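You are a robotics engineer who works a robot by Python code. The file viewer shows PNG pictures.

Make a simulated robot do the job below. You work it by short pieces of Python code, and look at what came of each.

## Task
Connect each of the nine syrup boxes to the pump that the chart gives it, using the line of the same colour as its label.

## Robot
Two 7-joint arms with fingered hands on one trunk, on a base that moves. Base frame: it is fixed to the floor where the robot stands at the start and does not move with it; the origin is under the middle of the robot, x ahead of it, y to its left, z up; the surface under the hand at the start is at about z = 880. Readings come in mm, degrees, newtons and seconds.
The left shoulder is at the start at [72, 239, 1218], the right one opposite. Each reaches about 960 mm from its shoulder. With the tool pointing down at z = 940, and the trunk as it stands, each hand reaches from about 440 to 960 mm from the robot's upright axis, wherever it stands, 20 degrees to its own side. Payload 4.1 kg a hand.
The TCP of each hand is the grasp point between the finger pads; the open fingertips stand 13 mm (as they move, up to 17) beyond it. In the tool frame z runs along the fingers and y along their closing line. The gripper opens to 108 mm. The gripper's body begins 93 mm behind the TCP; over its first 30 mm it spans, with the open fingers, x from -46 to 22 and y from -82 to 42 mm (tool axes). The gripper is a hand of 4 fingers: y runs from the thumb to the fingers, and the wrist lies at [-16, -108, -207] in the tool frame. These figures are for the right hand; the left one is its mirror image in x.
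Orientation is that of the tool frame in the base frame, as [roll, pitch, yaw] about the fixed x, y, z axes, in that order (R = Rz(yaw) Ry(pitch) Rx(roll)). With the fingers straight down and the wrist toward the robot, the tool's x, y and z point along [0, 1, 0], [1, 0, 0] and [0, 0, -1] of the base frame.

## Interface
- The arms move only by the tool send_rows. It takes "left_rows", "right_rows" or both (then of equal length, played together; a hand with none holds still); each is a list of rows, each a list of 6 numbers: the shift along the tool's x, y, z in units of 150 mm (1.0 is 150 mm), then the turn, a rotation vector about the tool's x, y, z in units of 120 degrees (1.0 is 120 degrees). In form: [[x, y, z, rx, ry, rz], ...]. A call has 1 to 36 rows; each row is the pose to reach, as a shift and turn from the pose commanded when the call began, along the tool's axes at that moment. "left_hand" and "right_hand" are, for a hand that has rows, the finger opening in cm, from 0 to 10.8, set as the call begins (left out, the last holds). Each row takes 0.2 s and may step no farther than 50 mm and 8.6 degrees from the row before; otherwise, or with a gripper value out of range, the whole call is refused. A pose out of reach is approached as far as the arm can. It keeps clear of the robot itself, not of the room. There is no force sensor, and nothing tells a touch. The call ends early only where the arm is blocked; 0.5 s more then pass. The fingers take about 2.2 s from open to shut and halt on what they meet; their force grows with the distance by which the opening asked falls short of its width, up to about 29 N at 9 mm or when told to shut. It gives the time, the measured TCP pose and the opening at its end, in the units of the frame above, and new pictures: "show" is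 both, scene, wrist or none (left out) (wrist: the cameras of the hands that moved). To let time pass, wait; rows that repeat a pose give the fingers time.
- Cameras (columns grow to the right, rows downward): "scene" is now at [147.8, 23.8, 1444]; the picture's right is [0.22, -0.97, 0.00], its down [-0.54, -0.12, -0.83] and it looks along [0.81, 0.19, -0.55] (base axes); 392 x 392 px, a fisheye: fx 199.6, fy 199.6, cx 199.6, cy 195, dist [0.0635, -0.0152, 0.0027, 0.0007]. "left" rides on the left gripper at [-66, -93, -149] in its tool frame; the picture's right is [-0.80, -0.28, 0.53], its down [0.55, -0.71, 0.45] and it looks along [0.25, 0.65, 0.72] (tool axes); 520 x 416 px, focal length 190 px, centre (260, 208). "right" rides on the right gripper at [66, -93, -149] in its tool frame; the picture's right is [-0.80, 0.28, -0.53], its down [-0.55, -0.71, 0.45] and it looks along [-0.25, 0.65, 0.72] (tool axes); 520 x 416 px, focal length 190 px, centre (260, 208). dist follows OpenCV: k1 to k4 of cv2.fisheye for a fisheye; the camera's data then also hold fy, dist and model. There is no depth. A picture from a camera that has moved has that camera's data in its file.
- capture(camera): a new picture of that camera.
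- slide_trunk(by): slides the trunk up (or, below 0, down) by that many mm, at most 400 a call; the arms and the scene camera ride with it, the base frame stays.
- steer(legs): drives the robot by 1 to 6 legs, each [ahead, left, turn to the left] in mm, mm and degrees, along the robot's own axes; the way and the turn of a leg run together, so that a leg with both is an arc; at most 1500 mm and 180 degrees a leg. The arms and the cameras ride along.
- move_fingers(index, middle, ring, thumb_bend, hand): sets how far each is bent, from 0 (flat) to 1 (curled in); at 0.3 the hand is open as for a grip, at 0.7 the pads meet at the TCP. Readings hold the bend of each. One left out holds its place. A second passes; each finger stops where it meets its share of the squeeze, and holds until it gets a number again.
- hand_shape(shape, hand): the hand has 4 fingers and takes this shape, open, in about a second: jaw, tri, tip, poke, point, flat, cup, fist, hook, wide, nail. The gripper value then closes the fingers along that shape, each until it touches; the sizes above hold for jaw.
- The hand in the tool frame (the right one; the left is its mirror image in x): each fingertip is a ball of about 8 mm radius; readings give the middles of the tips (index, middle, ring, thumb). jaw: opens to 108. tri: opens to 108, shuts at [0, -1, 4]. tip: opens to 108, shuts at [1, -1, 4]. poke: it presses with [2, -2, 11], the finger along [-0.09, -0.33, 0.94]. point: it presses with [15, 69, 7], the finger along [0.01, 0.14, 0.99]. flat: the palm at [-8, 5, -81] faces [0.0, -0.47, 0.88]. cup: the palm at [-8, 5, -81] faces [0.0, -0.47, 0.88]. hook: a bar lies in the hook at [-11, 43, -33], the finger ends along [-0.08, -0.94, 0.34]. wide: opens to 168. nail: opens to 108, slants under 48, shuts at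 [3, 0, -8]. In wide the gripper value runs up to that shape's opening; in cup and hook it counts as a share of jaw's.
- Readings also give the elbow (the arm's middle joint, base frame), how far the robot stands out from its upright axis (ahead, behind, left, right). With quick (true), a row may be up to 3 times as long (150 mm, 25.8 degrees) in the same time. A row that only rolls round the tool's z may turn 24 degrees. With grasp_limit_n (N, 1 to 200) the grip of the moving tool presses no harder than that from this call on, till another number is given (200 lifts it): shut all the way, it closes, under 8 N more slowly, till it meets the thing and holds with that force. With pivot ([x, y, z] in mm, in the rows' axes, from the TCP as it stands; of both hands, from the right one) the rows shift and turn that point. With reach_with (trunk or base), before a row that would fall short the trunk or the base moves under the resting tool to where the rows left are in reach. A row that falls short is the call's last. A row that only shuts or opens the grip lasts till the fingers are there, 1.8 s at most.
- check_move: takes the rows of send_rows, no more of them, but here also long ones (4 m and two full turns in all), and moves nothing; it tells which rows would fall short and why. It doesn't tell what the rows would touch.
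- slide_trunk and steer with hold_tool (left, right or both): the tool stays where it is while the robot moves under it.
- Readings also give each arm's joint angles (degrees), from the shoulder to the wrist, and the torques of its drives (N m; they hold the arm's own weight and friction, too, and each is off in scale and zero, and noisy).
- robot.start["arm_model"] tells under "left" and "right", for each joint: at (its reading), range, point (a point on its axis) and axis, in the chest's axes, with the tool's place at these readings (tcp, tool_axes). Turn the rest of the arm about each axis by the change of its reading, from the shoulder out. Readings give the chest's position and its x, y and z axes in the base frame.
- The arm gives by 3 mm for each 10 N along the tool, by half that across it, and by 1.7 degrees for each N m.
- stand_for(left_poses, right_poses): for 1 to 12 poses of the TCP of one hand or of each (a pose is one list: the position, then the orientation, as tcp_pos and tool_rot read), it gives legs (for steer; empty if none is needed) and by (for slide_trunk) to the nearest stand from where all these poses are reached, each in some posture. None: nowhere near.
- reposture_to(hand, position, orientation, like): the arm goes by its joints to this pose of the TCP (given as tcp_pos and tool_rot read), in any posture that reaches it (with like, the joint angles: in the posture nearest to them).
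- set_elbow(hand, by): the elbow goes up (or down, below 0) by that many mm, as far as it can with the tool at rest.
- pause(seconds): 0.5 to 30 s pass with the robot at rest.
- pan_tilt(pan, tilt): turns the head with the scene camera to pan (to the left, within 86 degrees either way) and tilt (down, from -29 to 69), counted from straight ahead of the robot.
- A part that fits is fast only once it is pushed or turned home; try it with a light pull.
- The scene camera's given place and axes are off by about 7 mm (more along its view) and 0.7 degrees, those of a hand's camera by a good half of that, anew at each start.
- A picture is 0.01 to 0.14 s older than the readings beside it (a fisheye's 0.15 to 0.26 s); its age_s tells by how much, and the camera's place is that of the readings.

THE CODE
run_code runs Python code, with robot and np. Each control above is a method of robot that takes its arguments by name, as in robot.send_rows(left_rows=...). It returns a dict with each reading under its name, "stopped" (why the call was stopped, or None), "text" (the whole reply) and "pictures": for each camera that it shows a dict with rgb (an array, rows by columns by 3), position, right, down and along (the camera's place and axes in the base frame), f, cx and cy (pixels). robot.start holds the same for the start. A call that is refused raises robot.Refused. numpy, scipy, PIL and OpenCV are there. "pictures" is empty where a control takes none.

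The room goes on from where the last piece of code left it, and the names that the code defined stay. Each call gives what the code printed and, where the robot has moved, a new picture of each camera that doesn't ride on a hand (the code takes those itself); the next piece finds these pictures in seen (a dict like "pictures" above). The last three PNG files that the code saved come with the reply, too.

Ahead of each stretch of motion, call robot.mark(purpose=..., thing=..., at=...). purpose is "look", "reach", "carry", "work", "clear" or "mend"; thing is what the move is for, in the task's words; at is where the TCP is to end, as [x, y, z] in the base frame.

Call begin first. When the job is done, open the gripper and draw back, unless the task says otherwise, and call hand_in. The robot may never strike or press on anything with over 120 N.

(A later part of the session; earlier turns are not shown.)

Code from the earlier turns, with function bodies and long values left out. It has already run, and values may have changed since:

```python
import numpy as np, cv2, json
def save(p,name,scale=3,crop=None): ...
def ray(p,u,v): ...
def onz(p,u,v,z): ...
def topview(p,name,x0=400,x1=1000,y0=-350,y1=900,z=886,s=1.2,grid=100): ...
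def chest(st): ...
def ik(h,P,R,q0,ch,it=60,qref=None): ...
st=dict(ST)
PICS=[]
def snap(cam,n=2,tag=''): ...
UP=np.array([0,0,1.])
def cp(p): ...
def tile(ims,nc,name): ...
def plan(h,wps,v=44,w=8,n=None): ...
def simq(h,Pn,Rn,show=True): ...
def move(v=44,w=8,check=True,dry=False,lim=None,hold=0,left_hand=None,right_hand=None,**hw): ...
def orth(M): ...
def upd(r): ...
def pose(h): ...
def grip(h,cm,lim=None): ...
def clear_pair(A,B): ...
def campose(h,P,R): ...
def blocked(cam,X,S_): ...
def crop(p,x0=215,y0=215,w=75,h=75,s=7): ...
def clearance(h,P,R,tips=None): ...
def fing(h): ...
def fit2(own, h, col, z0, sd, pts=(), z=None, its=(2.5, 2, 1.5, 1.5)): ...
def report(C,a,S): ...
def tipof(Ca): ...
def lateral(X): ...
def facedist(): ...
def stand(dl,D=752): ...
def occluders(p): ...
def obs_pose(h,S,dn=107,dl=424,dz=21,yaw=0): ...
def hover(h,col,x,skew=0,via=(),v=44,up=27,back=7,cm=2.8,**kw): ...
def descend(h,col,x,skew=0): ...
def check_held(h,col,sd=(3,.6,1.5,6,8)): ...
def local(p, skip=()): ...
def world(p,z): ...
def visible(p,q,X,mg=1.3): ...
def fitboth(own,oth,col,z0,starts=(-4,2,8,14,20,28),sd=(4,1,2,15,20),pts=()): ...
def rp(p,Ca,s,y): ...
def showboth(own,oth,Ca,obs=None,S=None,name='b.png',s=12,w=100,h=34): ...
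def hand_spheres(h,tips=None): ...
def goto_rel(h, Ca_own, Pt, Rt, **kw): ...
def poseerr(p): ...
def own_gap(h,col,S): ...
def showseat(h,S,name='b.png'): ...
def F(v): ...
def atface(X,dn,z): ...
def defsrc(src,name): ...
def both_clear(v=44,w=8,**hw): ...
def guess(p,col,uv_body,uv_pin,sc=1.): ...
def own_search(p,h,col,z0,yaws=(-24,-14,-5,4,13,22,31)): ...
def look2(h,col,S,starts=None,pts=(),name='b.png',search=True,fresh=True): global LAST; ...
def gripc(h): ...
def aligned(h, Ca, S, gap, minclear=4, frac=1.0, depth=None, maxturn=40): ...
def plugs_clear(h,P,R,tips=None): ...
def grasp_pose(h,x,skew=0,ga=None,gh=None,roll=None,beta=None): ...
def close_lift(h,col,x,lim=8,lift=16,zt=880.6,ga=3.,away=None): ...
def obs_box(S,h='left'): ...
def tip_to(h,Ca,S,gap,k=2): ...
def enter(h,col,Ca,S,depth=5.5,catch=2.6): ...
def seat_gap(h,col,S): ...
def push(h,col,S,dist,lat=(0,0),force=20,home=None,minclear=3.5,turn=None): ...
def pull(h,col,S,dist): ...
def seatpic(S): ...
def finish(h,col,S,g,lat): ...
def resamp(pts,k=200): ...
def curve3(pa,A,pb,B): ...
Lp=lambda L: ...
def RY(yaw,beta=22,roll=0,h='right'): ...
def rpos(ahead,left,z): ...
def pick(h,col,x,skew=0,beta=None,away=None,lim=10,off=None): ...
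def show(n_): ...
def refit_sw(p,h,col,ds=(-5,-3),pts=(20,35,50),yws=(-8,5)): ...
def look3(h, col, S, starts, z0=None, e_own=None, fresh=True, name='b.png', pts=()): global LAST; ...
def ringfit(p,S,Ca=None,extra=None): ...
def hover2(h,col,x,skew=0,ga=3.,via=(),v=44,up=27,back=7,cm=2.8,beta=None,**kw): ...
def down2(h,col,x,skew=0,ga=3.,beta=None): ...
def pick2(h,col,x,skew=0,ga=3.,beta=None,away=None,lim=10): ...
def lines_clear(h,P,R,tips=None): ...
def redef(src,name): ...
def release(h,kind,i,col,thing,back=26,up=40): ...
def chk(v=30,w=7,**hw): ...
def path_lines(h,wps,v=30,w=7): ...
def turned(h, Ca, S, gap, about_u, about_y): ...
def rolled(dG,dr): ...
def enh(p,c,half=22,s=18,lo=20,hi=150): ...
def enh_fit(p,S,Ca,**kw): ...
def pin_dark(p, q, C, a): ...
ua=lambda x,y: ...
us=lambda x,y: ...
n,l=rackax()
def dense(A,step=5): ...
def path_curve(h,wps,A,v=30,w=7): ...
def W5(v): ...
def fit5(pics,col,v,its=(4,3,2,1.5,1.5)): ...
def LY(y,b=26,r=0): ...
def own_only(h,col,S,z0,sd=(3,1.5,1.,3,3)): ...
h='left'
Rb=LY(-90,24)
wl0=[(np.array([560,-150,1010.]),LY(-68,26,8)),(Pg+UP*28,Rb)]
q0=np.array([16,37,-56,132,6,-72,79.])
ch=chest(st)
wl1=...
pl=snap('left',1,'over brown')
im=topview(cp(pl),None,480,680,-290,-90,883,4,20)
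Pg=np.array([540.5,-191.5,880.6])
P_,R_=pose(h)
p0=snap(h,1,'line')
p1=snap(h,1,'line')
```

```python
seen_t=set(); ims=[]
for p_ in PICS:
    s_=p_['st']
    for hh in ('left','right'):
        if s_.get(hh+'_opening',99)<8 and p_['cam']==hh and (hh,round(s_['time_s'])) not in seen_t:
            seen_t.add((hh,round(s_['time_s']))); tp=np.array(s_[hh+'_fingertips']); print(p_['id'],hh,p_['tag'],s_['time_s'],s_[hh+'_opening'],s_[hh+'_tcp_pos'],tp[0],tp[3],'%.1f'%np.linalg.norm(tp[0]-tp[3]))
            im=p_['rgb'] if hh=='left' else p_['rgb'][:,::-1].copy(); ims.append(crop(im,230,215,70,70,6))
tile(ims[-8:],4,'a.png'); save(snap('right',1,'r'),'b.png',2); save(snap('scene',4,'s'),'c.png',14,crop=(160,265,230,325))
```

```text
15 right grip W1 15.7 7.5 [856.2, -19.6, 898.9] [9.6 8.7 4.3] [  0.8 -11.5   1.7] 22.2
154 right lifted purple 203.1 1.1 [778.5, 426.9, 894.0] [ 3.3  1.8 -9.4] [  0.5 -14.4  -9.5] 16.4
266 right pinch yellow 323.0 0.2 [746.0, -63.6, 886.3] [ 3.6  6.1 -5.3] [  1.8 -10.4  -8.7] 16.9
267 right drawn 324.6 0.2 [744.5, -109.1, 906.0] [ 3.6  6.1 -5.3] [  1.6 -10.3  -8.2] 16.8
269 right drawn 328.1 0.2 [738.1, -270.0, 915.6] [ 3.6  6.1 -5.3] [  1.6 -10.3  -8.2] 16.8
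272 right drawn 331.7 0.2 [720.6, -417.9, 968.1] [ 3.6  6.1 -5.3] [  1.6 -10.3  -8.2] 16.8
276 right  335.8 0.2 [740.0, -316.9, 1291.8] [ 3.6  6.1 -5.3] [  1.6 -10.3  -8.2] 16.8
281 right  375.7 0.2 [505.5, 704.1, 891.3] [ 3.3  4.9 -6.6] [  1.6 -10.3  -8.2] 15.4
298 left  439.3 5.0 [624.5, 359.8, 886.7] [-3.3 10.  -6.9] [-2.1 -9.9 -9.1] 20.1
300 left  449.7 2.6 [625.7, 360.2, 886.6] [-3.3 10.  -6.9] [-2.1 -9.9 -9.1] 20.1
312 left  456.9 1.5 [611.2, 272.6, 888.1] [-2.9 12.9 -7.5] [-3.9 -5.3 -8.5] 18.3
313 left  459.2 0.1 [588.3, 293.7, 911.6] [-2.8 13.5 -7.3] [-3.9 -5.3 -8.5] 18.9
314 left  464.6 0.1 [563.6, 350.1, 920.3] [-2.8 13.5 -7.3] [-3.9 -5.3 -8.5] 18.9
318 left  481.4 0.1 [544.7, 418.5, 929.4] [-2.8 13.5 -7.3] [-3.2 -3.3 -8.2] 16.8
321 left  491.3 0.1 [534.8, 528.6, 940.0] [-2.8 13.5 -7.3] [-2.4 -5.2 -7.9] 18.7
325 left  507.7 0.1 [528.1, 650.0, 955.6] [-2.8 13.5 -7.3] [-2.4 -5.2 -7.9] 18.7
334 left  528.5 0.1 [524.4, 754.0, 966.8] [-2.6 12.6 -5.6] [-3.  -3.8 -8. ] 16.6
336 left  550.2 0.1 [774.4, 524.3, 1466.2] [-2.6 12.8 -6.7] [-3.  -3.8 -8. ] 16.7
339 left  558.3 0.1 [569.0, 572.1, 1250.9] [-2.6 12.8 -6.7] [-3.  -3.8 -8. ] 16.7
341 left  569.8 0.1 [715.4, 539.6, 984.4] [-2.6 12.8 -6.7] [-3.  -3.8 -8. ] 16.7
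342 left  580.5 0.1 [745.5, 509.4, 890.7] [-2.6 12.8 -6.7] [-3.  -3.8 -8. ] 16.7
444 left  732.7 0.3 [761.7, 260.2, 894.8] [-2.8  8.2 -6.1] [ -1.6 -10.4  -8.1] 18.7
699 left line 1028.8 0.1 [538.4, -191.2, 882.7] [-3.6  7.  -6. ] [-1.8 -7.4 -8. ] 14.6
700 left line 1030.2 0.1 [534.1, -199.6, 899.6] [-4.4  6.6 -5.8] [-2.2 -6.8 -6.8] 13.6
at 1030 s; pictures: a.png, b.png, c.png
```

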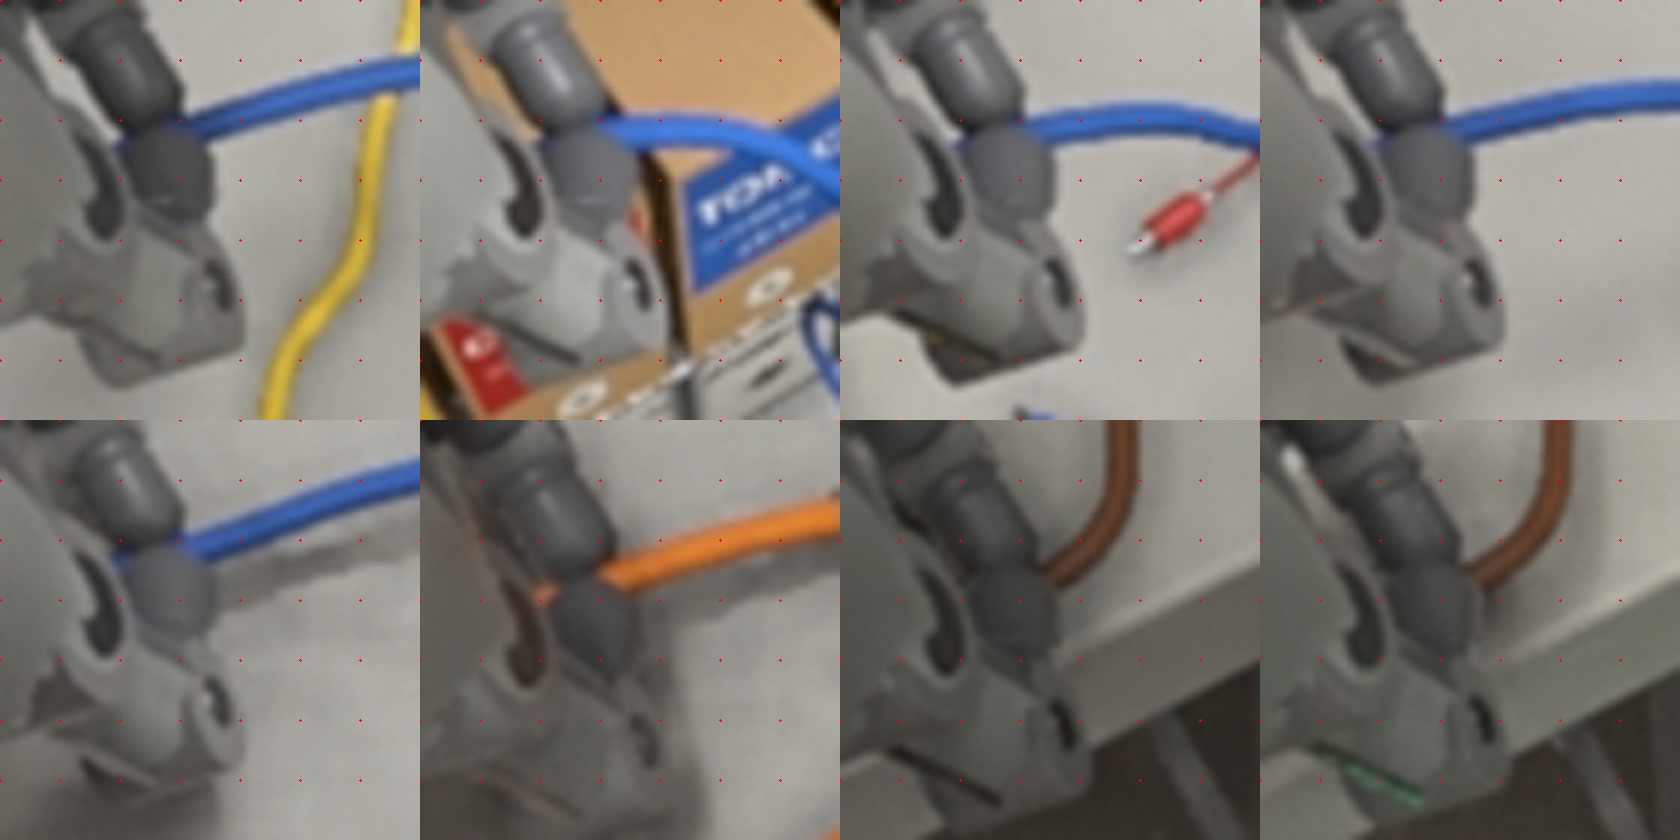

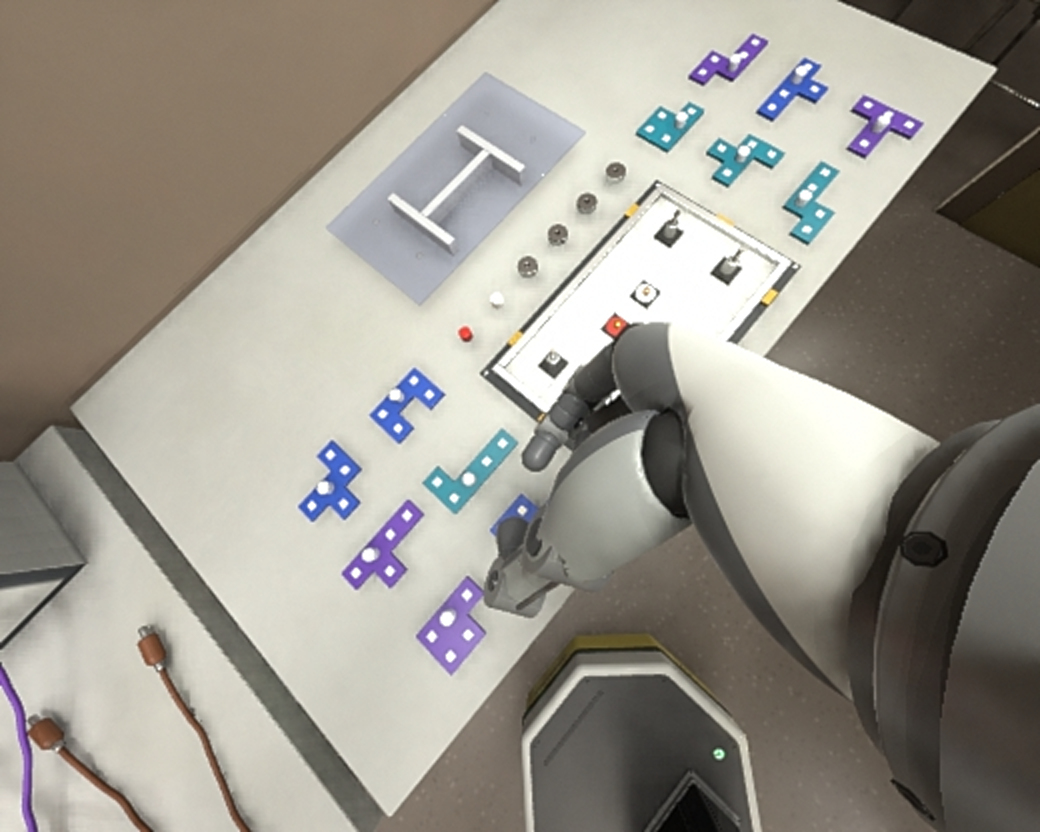

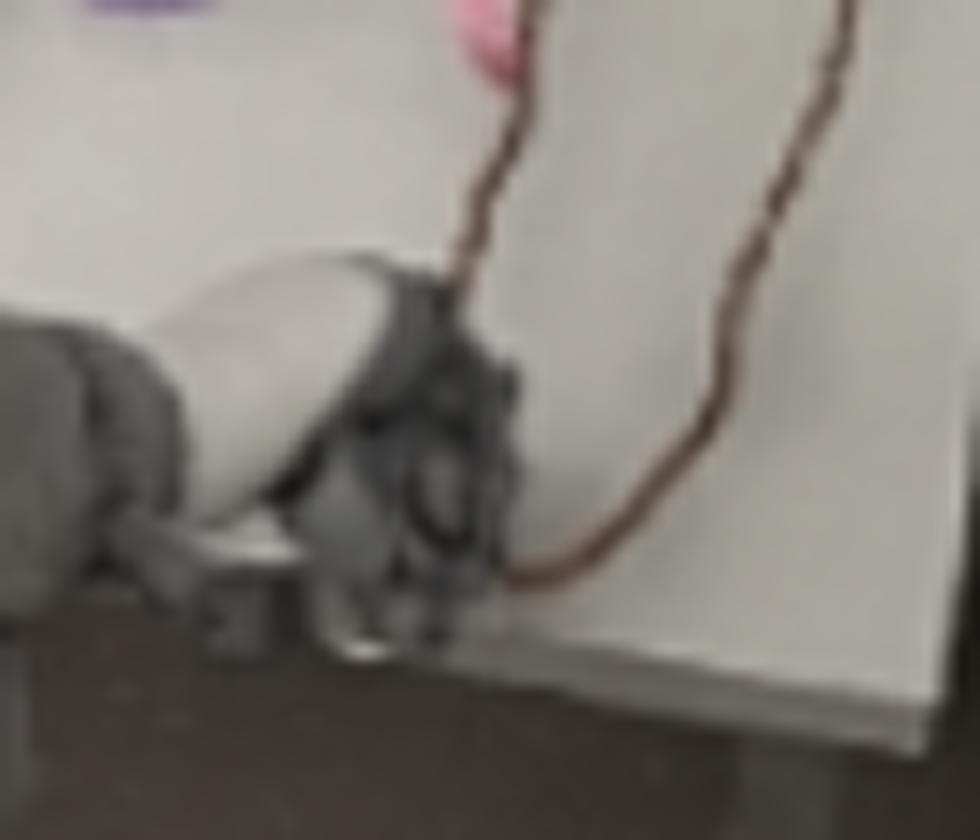

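```python
Pg=np.array([552.,-196,878.6])
robot.mark(purpose='mend',thing='grip on the brown line',at=F(Pg))
move(left=[(np.array([548,-196,888.]),Rb),(Pg+UP*3.2,Rb)],v=8,w=4,left_hand=0,lim=8)
grip(h,1.0)
move(left=[(Pg,Rb)],v=8,w=4); p0=snap(h,1,'line'); print(fing(h))
upd(robot.send_rows(left_rows=[[0]*6]*3,left_hand=0,grasp_limit_n=6)); print(pose(h)[0],fing(h))
p1=snap(h,1,'line'); tile([crop(p_,220,200,100,100,6) for p_ in (p0,p1)],2,'a.png')
```

```text
left at [ 553.19 -197.15  884.91] off [ 1.19 -1.15  3.11] 0.4 deg open 0.1 q [ 15  44 -60 106   9 -38  75] elbow z 1146.6
left opening 10.9 tips [[-2.4, 13.9, -7.7], [8.7, -3.8, -52.1], [26.0, -8.4, -60.1], [-0.9, -13.8, -10.0]] t 1032.9
left at [ 551.86 -195.41  880.51] off [-0.14  0.59  1.91] 0.4 deg open 11.2 q [ 15  44 -60 106   8 -37  75] elbow z 1144.3
t 1033.8 open 11.2 idx [-3.4, 13.4, -8.0] th [-0.6, -12.6, -9.5] mid z -51.5
[ 553.11 -196.04  882.18] t 1034.9 open 0.0 idx [-3.0, 7.2, -6.2] th [-2.1, -7.7, -7.5] mid z -51.6
at 1035 s; pictures: scene, a.png
```

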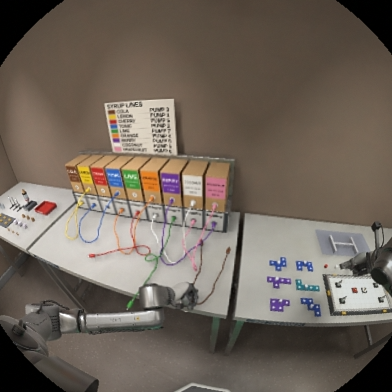

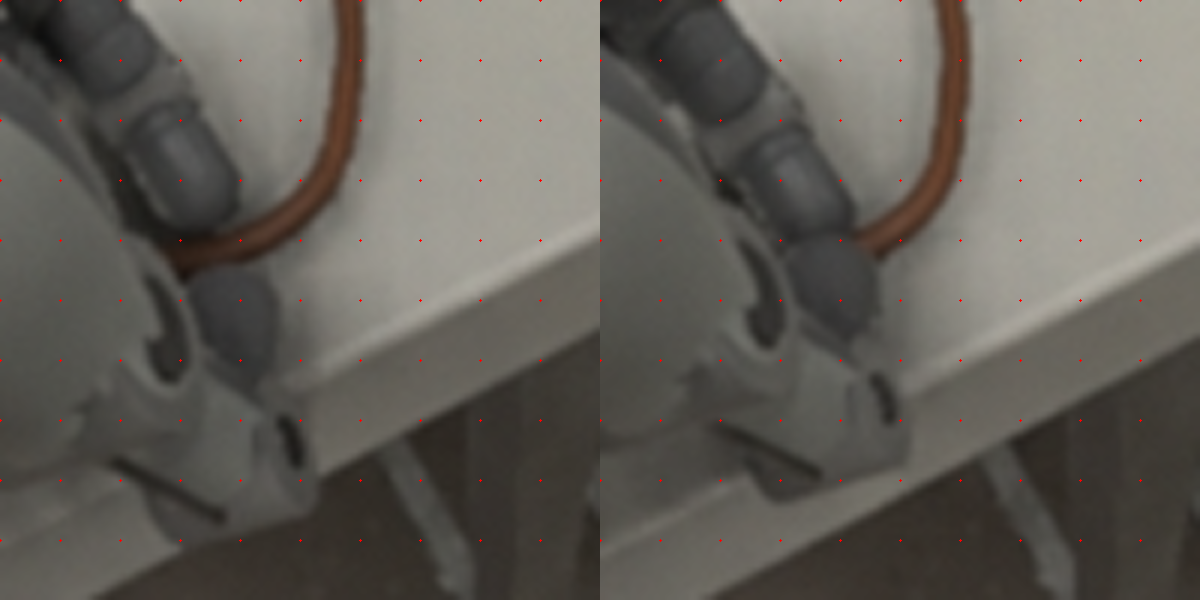

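```python
Pq=np.array([493.,-204,882.5])
move(left=[(np.array([540,-197,886.]),Rb),(np.array([505,-202,886.]),Rb),(Pq,Rb)],v=16,w=4,left_hand=0,lim=9); print(fing(h))
p0=snap(h,1,'line')
grip(h,1.2); p1=snap(h,1,'line'); print(fing(h),pose(h)[0])
ps=snap('scene',4,'s')
tile([crop(p_,220,200,100,100,6) for p_ in (p0,p1)],2,'a.png'); save(ps,'c.png',14,crop=(160,270,230,330))
```

```text
left at [ 493.2  -205.45  878.92] off [ 0.2  -1.45 -3.58] 0.1 deg open 0.0 q [  7  44 -58 112   1 -40  76] elbow z 1137.1
t 1036.8 open 0.0 idx [-3.0, 6.7, -6.1] th [-2.1, -7.7, -7.5] mid z -59.8
left opening 13.5 tips [[-2.8, 13.7, -7.4], [8.9, -3.3, -53.0], [26.7, -8.2, -59.5], [-0.4, -15.2, -9.1]] t 1038.1
t 1038.1 open 13.5 idx [-2.8, 13.7, -7.4] th [-0.4, -15.2, -9.1] mid z -53.0 [ 493.3  -205.39  879.02]
at 1038 s; pictures: scene, a.png, c.png
```

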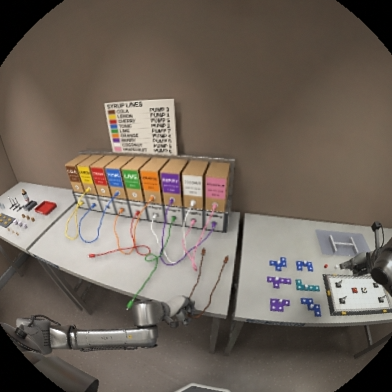

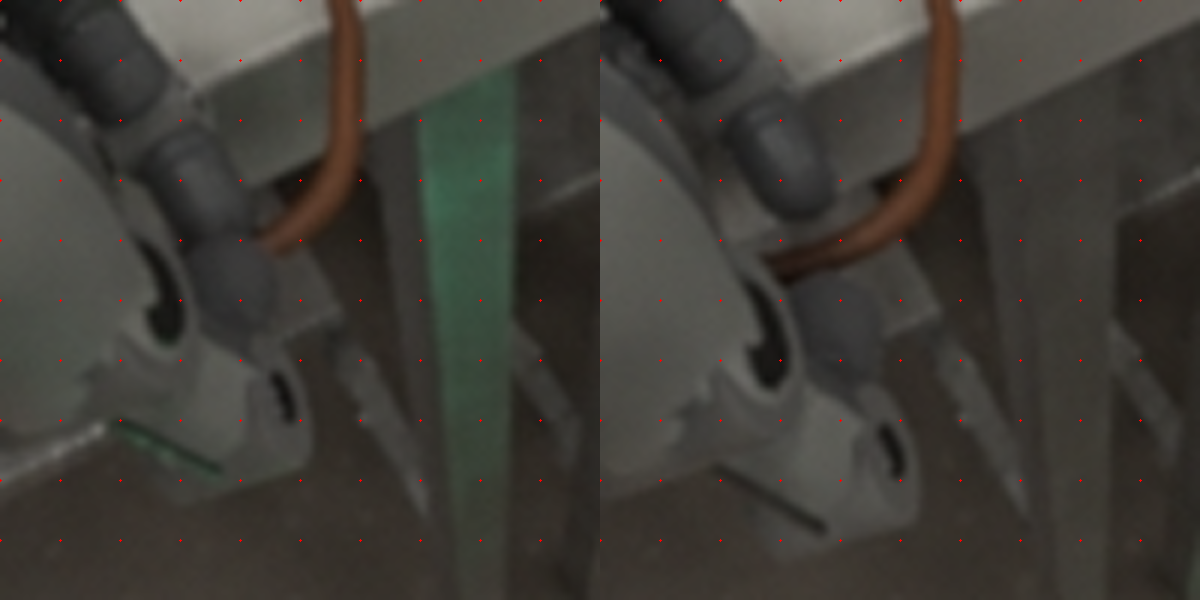

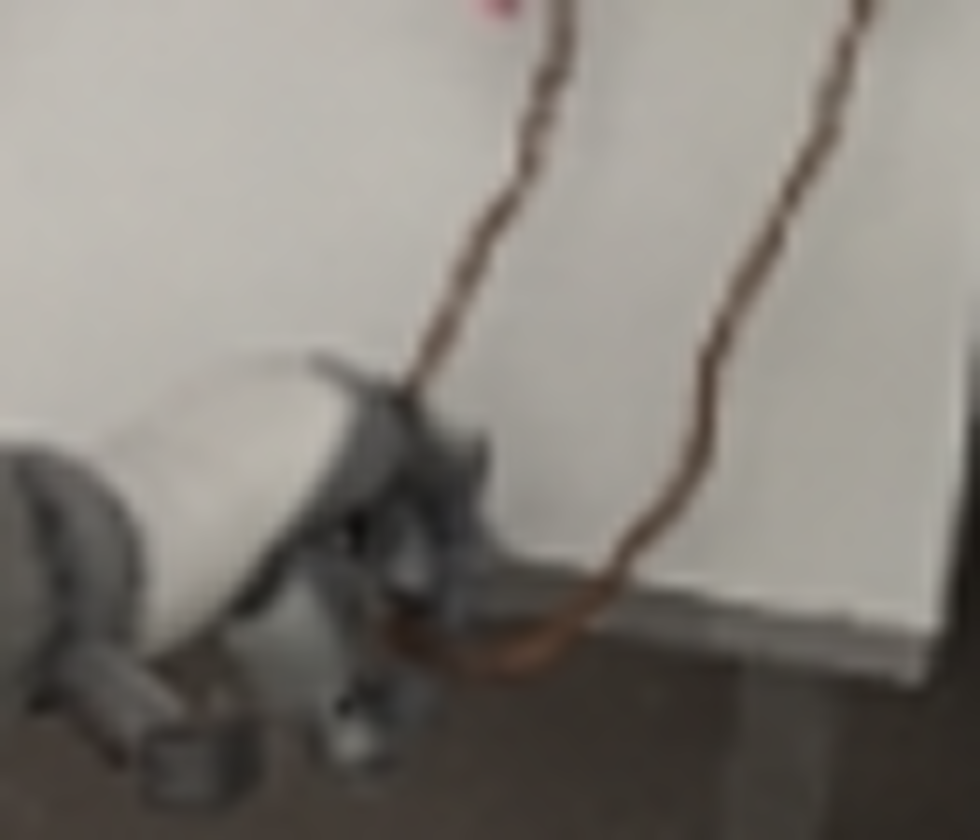

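```python
Rb2=LY(-90,14); P_,R_=pose(h); Pq=P_+R_@np.array([-1.5,0,-7.5])-UP*7.-Rb2@np.array([-1.5,0,-7.5])+np.array([-1.,0,0]); print(Pq)
move(left=[(Pq,Rb2)],v=6,w=4); p0=snap(h,1,'line')
upd(robot.send_rows(left_rows=[[0]*6]*4,left_hand=0,grasp_limit_n=10)); print(pose(h)[0],fing(h))
p1=snap(h,1,'line'); tile([crop(p_,220,200,100,100,6) for p_ in (p0,p1)],2,'a.png')
```

```text
[ 492.31 -204.08  871.84]
left at [ 491.5  -203.46  872.  ] off [-0.81  0.61  0.15] 0.1 deg open 13.5 q [  9  42 -62 113  -4 -51  75] elbow z 1129.9
[ 491.77 -203.3   872.08] t 1040.9 open 0.0 idx [-3.2, 7.6, -6.4] th [-2.1, -10.4, -8.1] mid z -58.8
at 1041 s; pictures: scene, a.png
```

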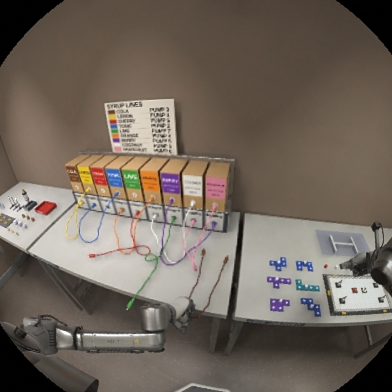

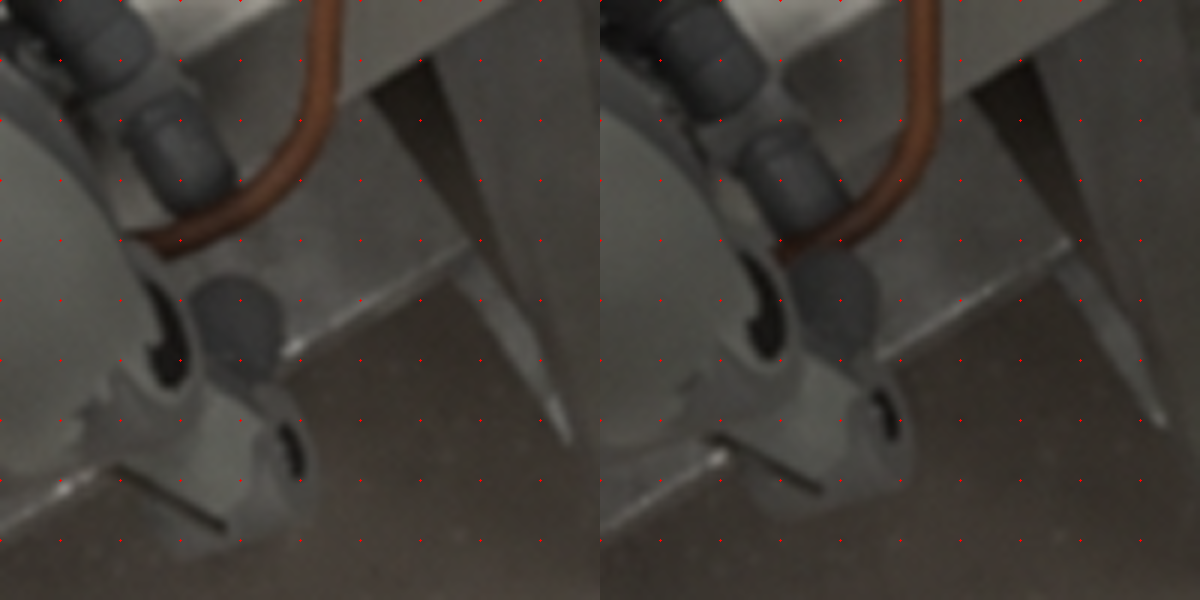

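```python
wl1=[(np.array([495,-235,925.]),LY(-90,16,4)),(np.array([515,-280,1050.]),LY(-88,26,18)),(np.array([555,-265,1200.]),LY(-85,34,32)),(np.array([560,-200,1285.]),LY(-80,34,34))]
print(chk(34,8,left=wl1))
robot.mark(purpose='carry',thing='brown line to the cola end of the table',at=[560.,-200.,1285.])
move(left=wl1,v=30,w=7,left_hand=0,lim=12); print(fing(h))
pl=snap('left',1,'l'); ps=snap('scene',3,'s'); save(pl,'a.png',2); save(ps,'b.png',5,crop=(60,130,260,340))
```

```text
15 rows: every row is in reach
left at [ 559.   -202.11 1283.36] off [-1.   -2.11 -1.64] 0.5 deg open 0.0 q [ 47  53 -24 130  87 -94  96] elbow z 1306.3
t 1045.5 open 0.0 idx [-3.2, 7.6, -6.4] th [-2.1, -10.4, -8.1] mid z -62.5
at 1049 s; pictures: scene, a.png, b.png
```

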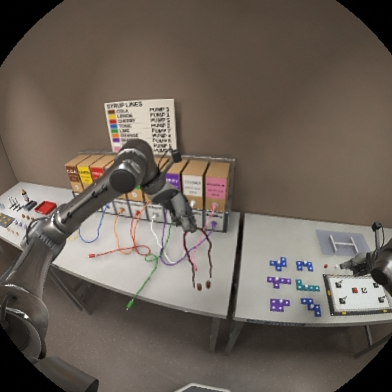

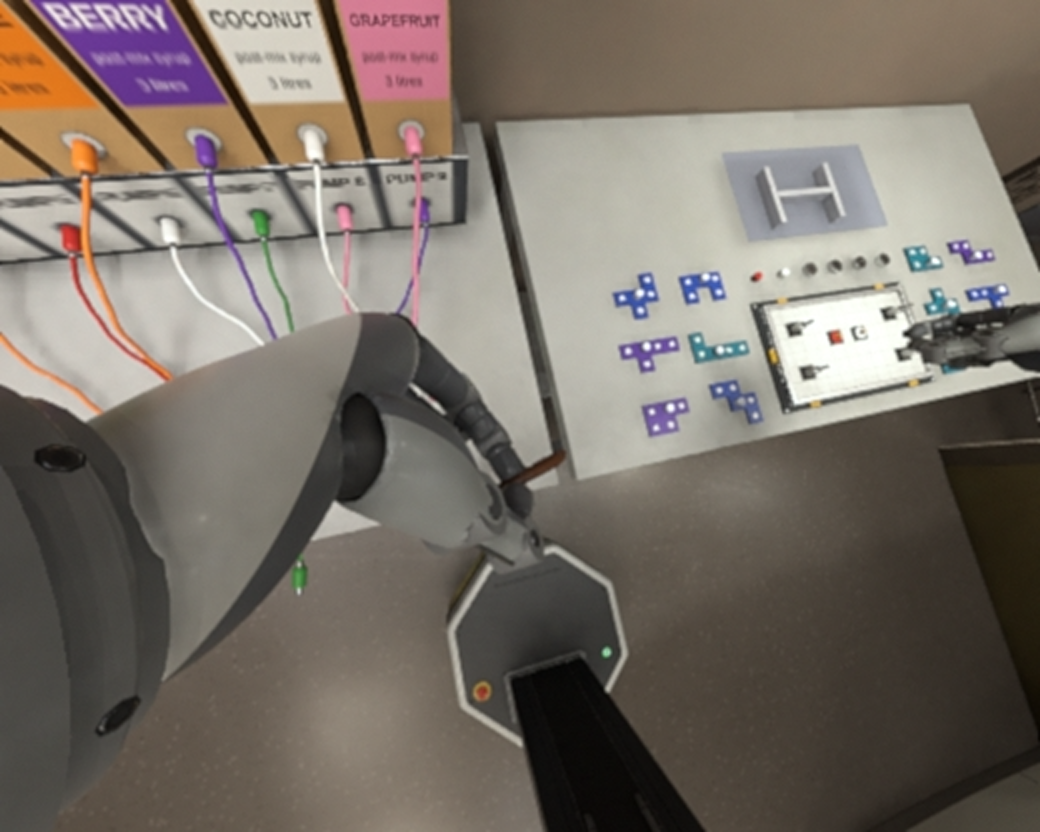

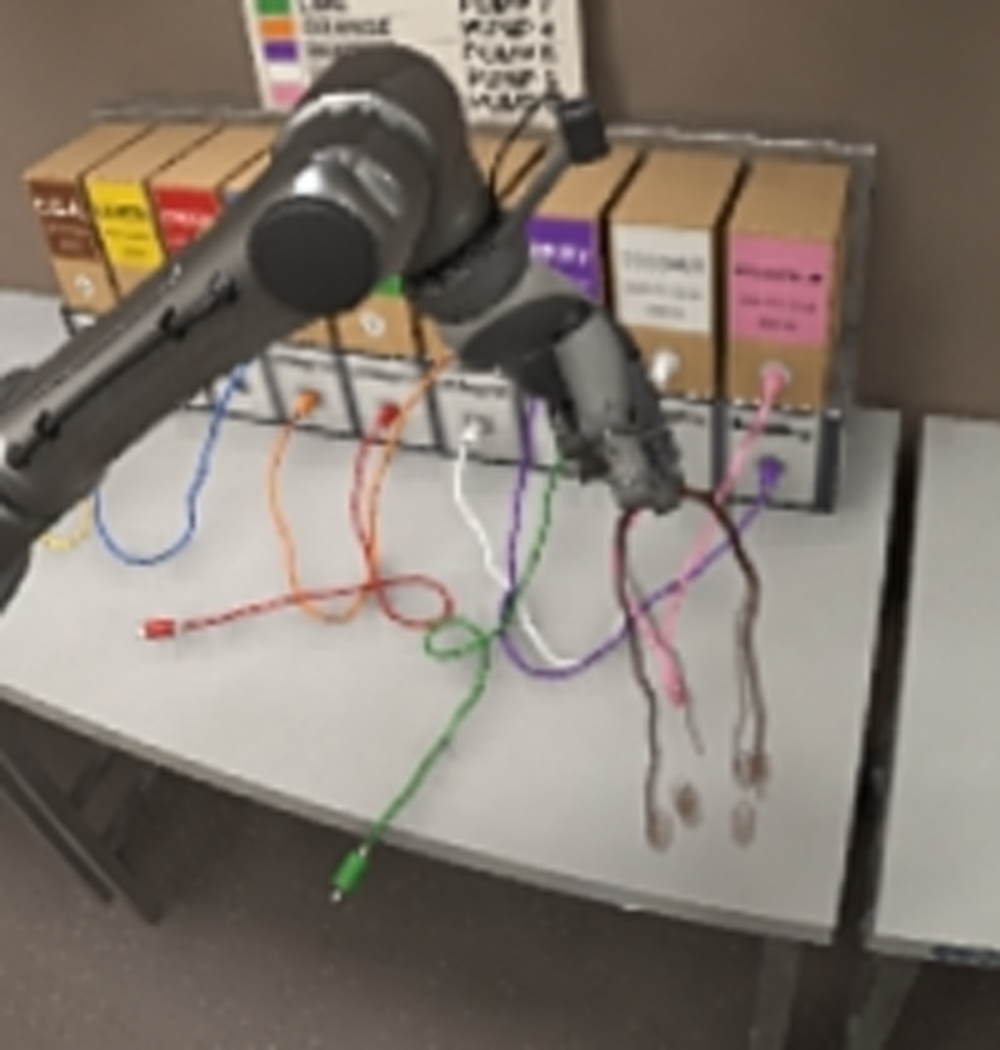

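```python
robot.mark(purpose='carry',thing='brown line to the cola end of the table',at=[510.,450.,884.])
stand(648,D=950)
pr=snap('right',1,'r'); pl=snap('left',1,'l'); ps=snap('scene',1,'s'); print(pose('left')[0],pose('right')[0],fing('left'))
save(pr,'a.png',2); save(ps,'b.png',2); save(pl,'c.png',2)
```

```text
base [-27.7, 267.1, 6.9] face 949 t 1054.0
[ 472.56  452.98 1283.73] [ 595.86  -28.84 1134.19] t 1054.0 open 0.0 idx [-3.2, 7.6, -6.4] th [-2.1, -10.4, -8.1] mid z -62.5
at 1058 s; pictures: scene, a.png, b.png, c.png
```

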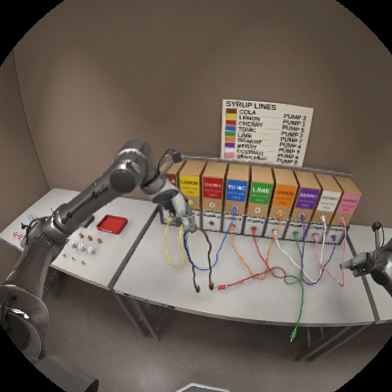

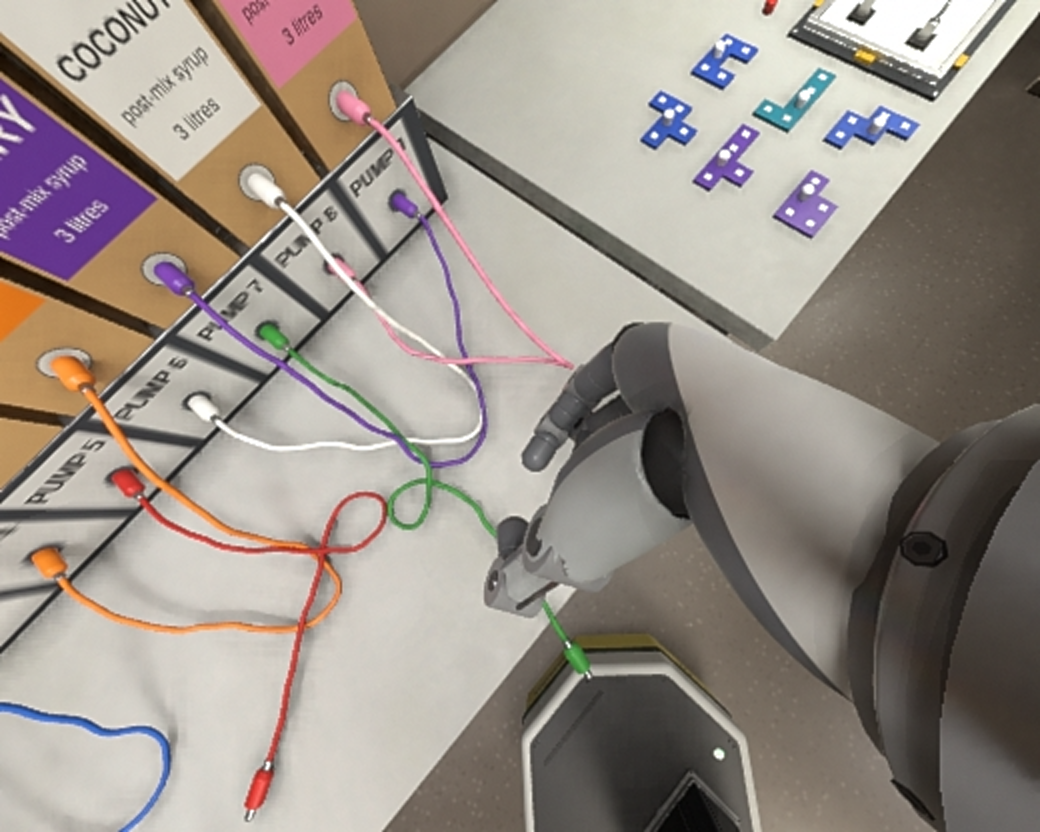

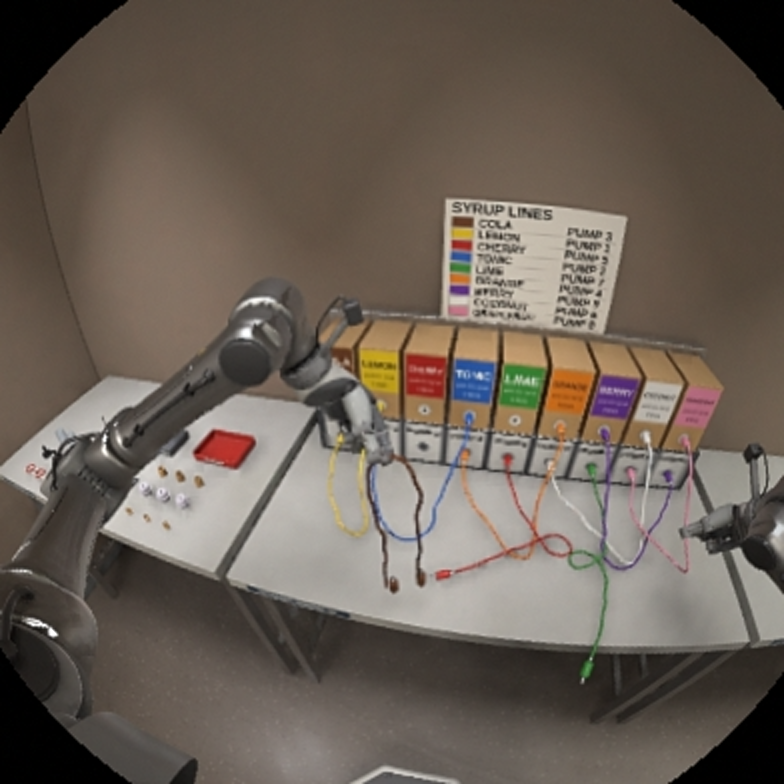

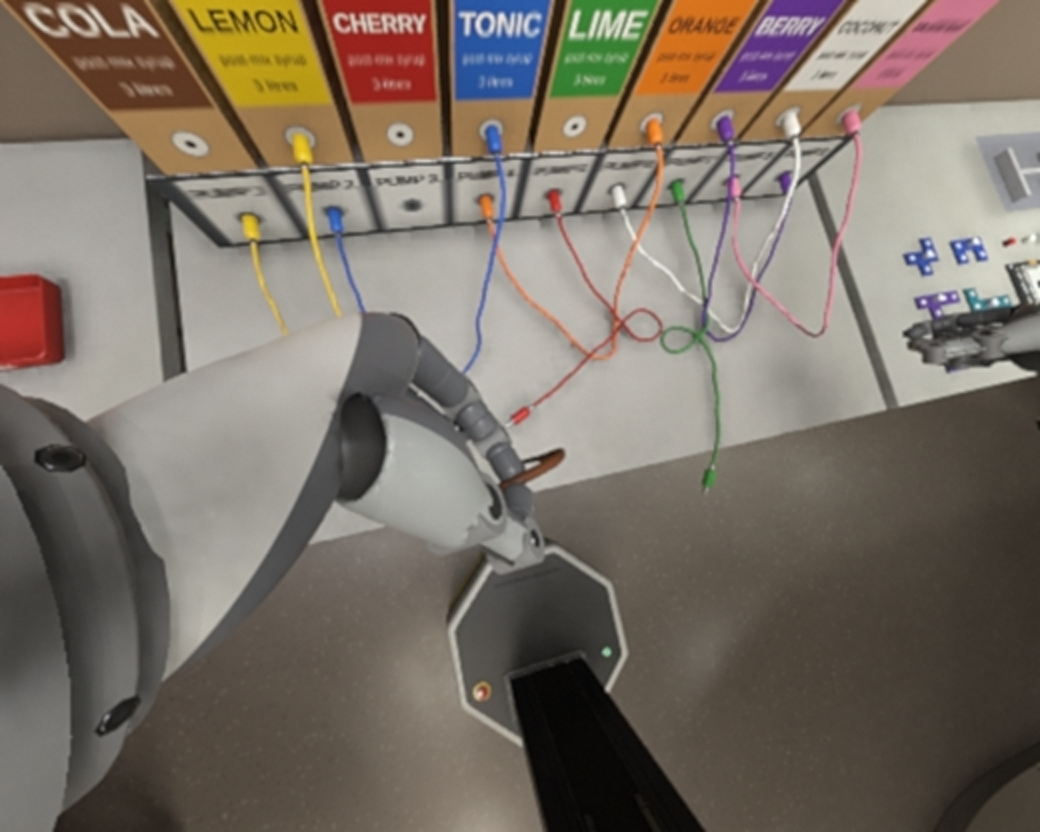

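```python
q_=cp(ps); Pc=pose('left')[0]
for u,v in ((393,592),(421,585)):
    d_=ray(q_,u/2,v/2); t_=((Pc-q_['position'])@n)/(d_@n); print(np.round(q_['position']+d_*t_))
wlA=[(np.array([520,620,1290.]),LY(-48,30,32)),(np.array([565,775,1272.]),LY(-14,26,30))]
wlB=[(np.array([562,755,1225.]),LY(-13,26,28)),(np.array([545,660,1165.]),LY(-13,24,22)),(np.array([528,560,1075.]),LY(-13,22,15)),(np.array([514,480,970.]),LY(-13,20,7)),(np.array([508,442,900.]),LY(-13,18,0)),(np.array([508,440,883.]),LY(-13,18,0))]
print(chk(40,8,left=wlA+wlB)); both_clear(40,8,left=wlA+wlB); simq('left',*plan('left',wlA+wlB,40,8))
```

```text
[473. 450. 939.]
[480. 398. 986.]
23 rows: every row is in reach
arms, rack, table, plugs: [[356, 356, 356, 356, 356, 356, 356, 356, 356, 356, 356, 356, 357, 357, 357, 357, 357, 358, 358, 357, 331, 313, 314], [351, 345, 336, 327, 318, 310, 300, 288, 278, 280, 289, 299, 309, 318, 327, 335, 343, 350, 358, 365, 370, 375, 376], [395, 397, 399, 401, 402, 398, 394, 390, 381, 346, 323, 303, 282, 257, 231, 205, 177, 147, 116, 85, 51, 16, 3], [398, 386, 378, 369, 364, 360, 360, 364, 365, 342, 324, 312, 304, 296, 293, 294, 300, 309, 321, 332, 340, 347, 348]]
0 [ 478.46  473.73 1284.51] [ 50.49  62.57 -31.56 129.23  89.46 -84.2   96.97] 0 0 elbow [ 230.01  831.53 1359.34]
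3 [ 510.59  586.87 1288.76] [ 51.92  79.81 -39.38 125.73  88.73 -73.18 104.03] 0 0 elbow [ 158.75  872.51 1435.41]
6 [ 543.07  699.48 1280.77] [ 52.4   86.42 -45.48 118.22  83.56 -70.88 114.87] 0 0 elbow [ 127.75  880.46 1462.49]
9 [ 562.32  757.26 1231.47] [ 50.39  84.88 -51.58 114.53  71.73 -70.48 129.43] 0 0 elbow [ 131.65  880.33 1447.03]
12 [ 545.35  661.86 1165.73] [ 44.34  72.63 -51.91 125.37  52.39 -83.44 144.1 ] 0 0 elbow [ 170.43  862.94 1371.12]
15 [ 530.49  574.63 1088.16] [  36.29   52.21  -52.83  125.81   31.59 -100.71  146.44] 0 0 elbow [ 205.77  798.67 1246.55]
18 [517.67 500.98 997.54] [  24.06   27.74  -50.98  113.37    2.59 -108.23  133.16] 0 0 elbow [ 180.81  674.78 1116.11]
21 [508.13 442.24 896.54] [ 10.23   1.48 -40.56  88.26 -32.85 -94.14 116.46] 0 0 elbow [ 110.63  507.39 1051.68]
22 [508. 440. 883.] [  8.35  -1.81 -37.17  85.11 -36.95 -90.03 114.75] 0 0 elbow [ 100.94  486.29 1050.25]
at 1063 s; pictures: scene
```

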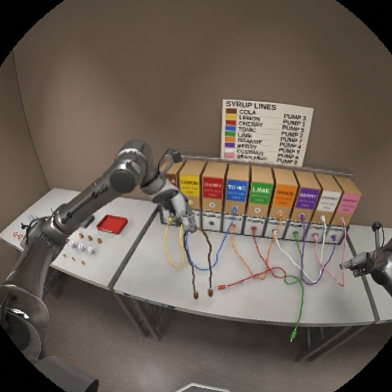

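```python
wlA=[(np.array([515,620,1290.]),LY(-48,30,32)),(np.array([560,765,1275.]),LY(-14,26,30)),(np.array([560,755,1212.]),LY(-13,26,28))]
move(left=wlA,v=26,w=6,left_hand=0,lim=12)
ps=snap('scene',1,'s'); pl=snap('left',1,'l'); save(ps,'a.png',6,crop=(70,150,250,330)); save(pl,'b.png',2)
```

```text
left at [ 560.23  755.87 1213.86] off [0.23 0.87 1.86] 0.2 deg open 0.0 q [ 30  67 -20 114  60 -90 122] elbow z 1319.4
at 1075 s; pictures: scene, a.png, b.png
```

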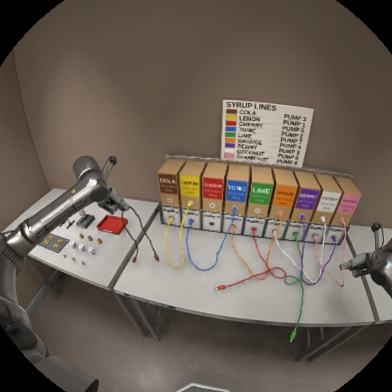

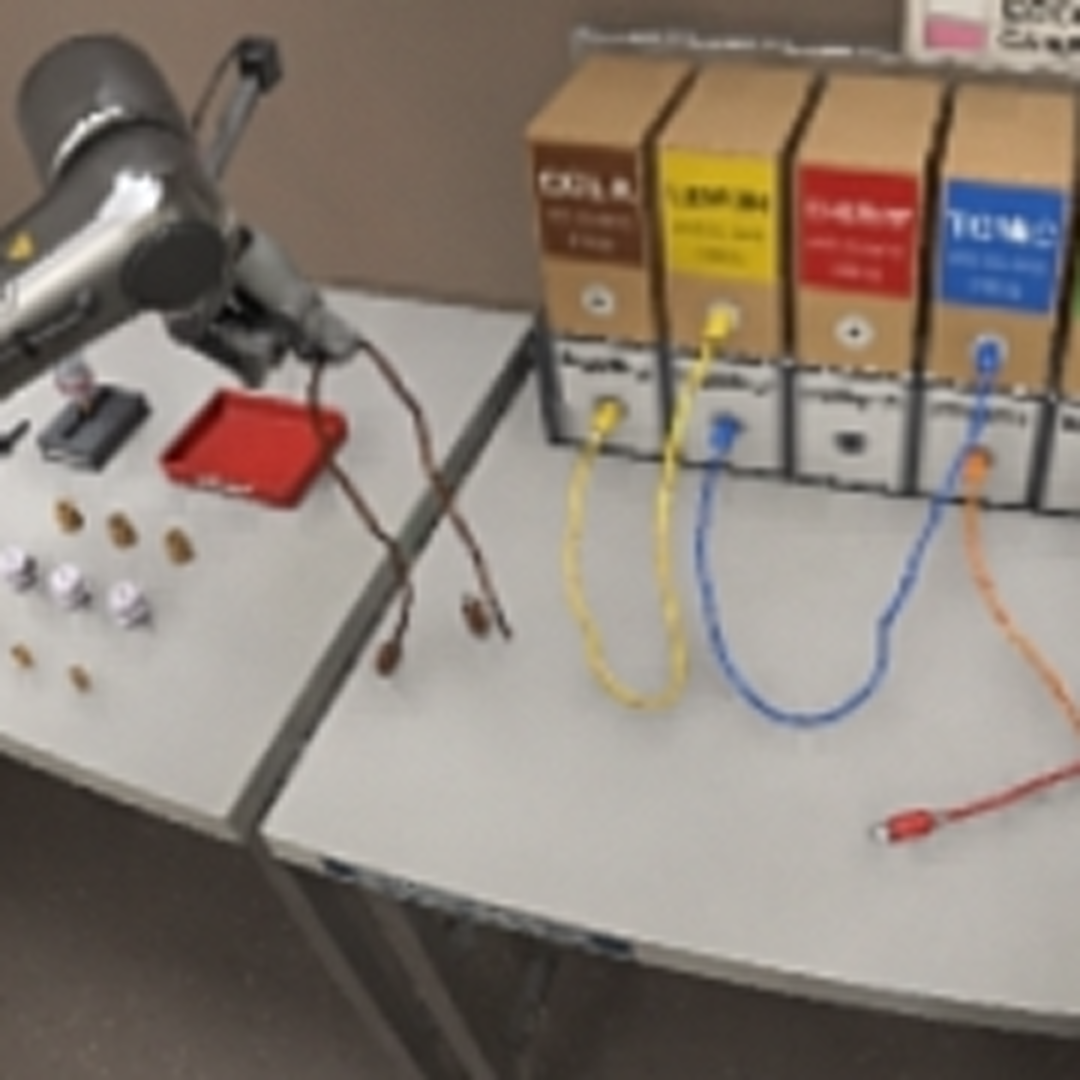

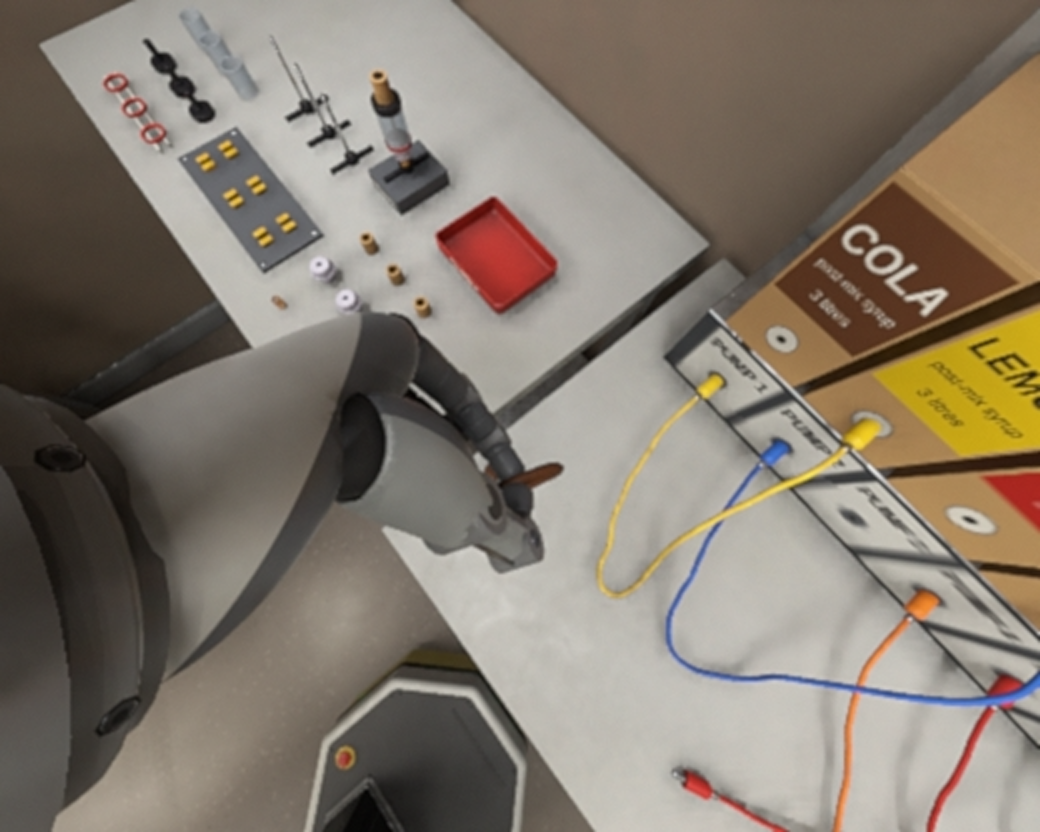

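```python
q_=cp(ps)
print([np.round(onz(q_,70+u/6,150+v/6,889)).astype(int).tolist() for u,v in ((475,615),(510,638),(388,658),(402,625))])
wlB=[(np.array([548,660,1180.]),LY(-13,24,22)),(np.array([530,550,1095.]),LY(-13,22,15)),(np.array([516,468,985.]),LY(-13,20,7)),(np.array([510,436,905.]),LY(-13,18,0))]
print(chk(30,8,left=wlB))
move(left=wlB,v=28,w=6,left_hand=0,lim=12)
ps=snap('scene',3,'s'); pl=snap('left',1,'l'); topview(cp(ps),'a.png',360,800,300,900,886,2,50); save(pl,'b.png',2)
```

```text
[[635, 764, 889], [625, 724, 889], [567, 807, 889], [601, 816, 889]]
17 rows: every row is in reach
left at [509.54 434.1  902.55] off [-0.46 -1.9  -2.45] 0.0 deg open 0.0 q [  35   24  -78   98    6 -107  155] elbow z 1135.2
at 1085 s; pictures: scene, a.png, b.png
```

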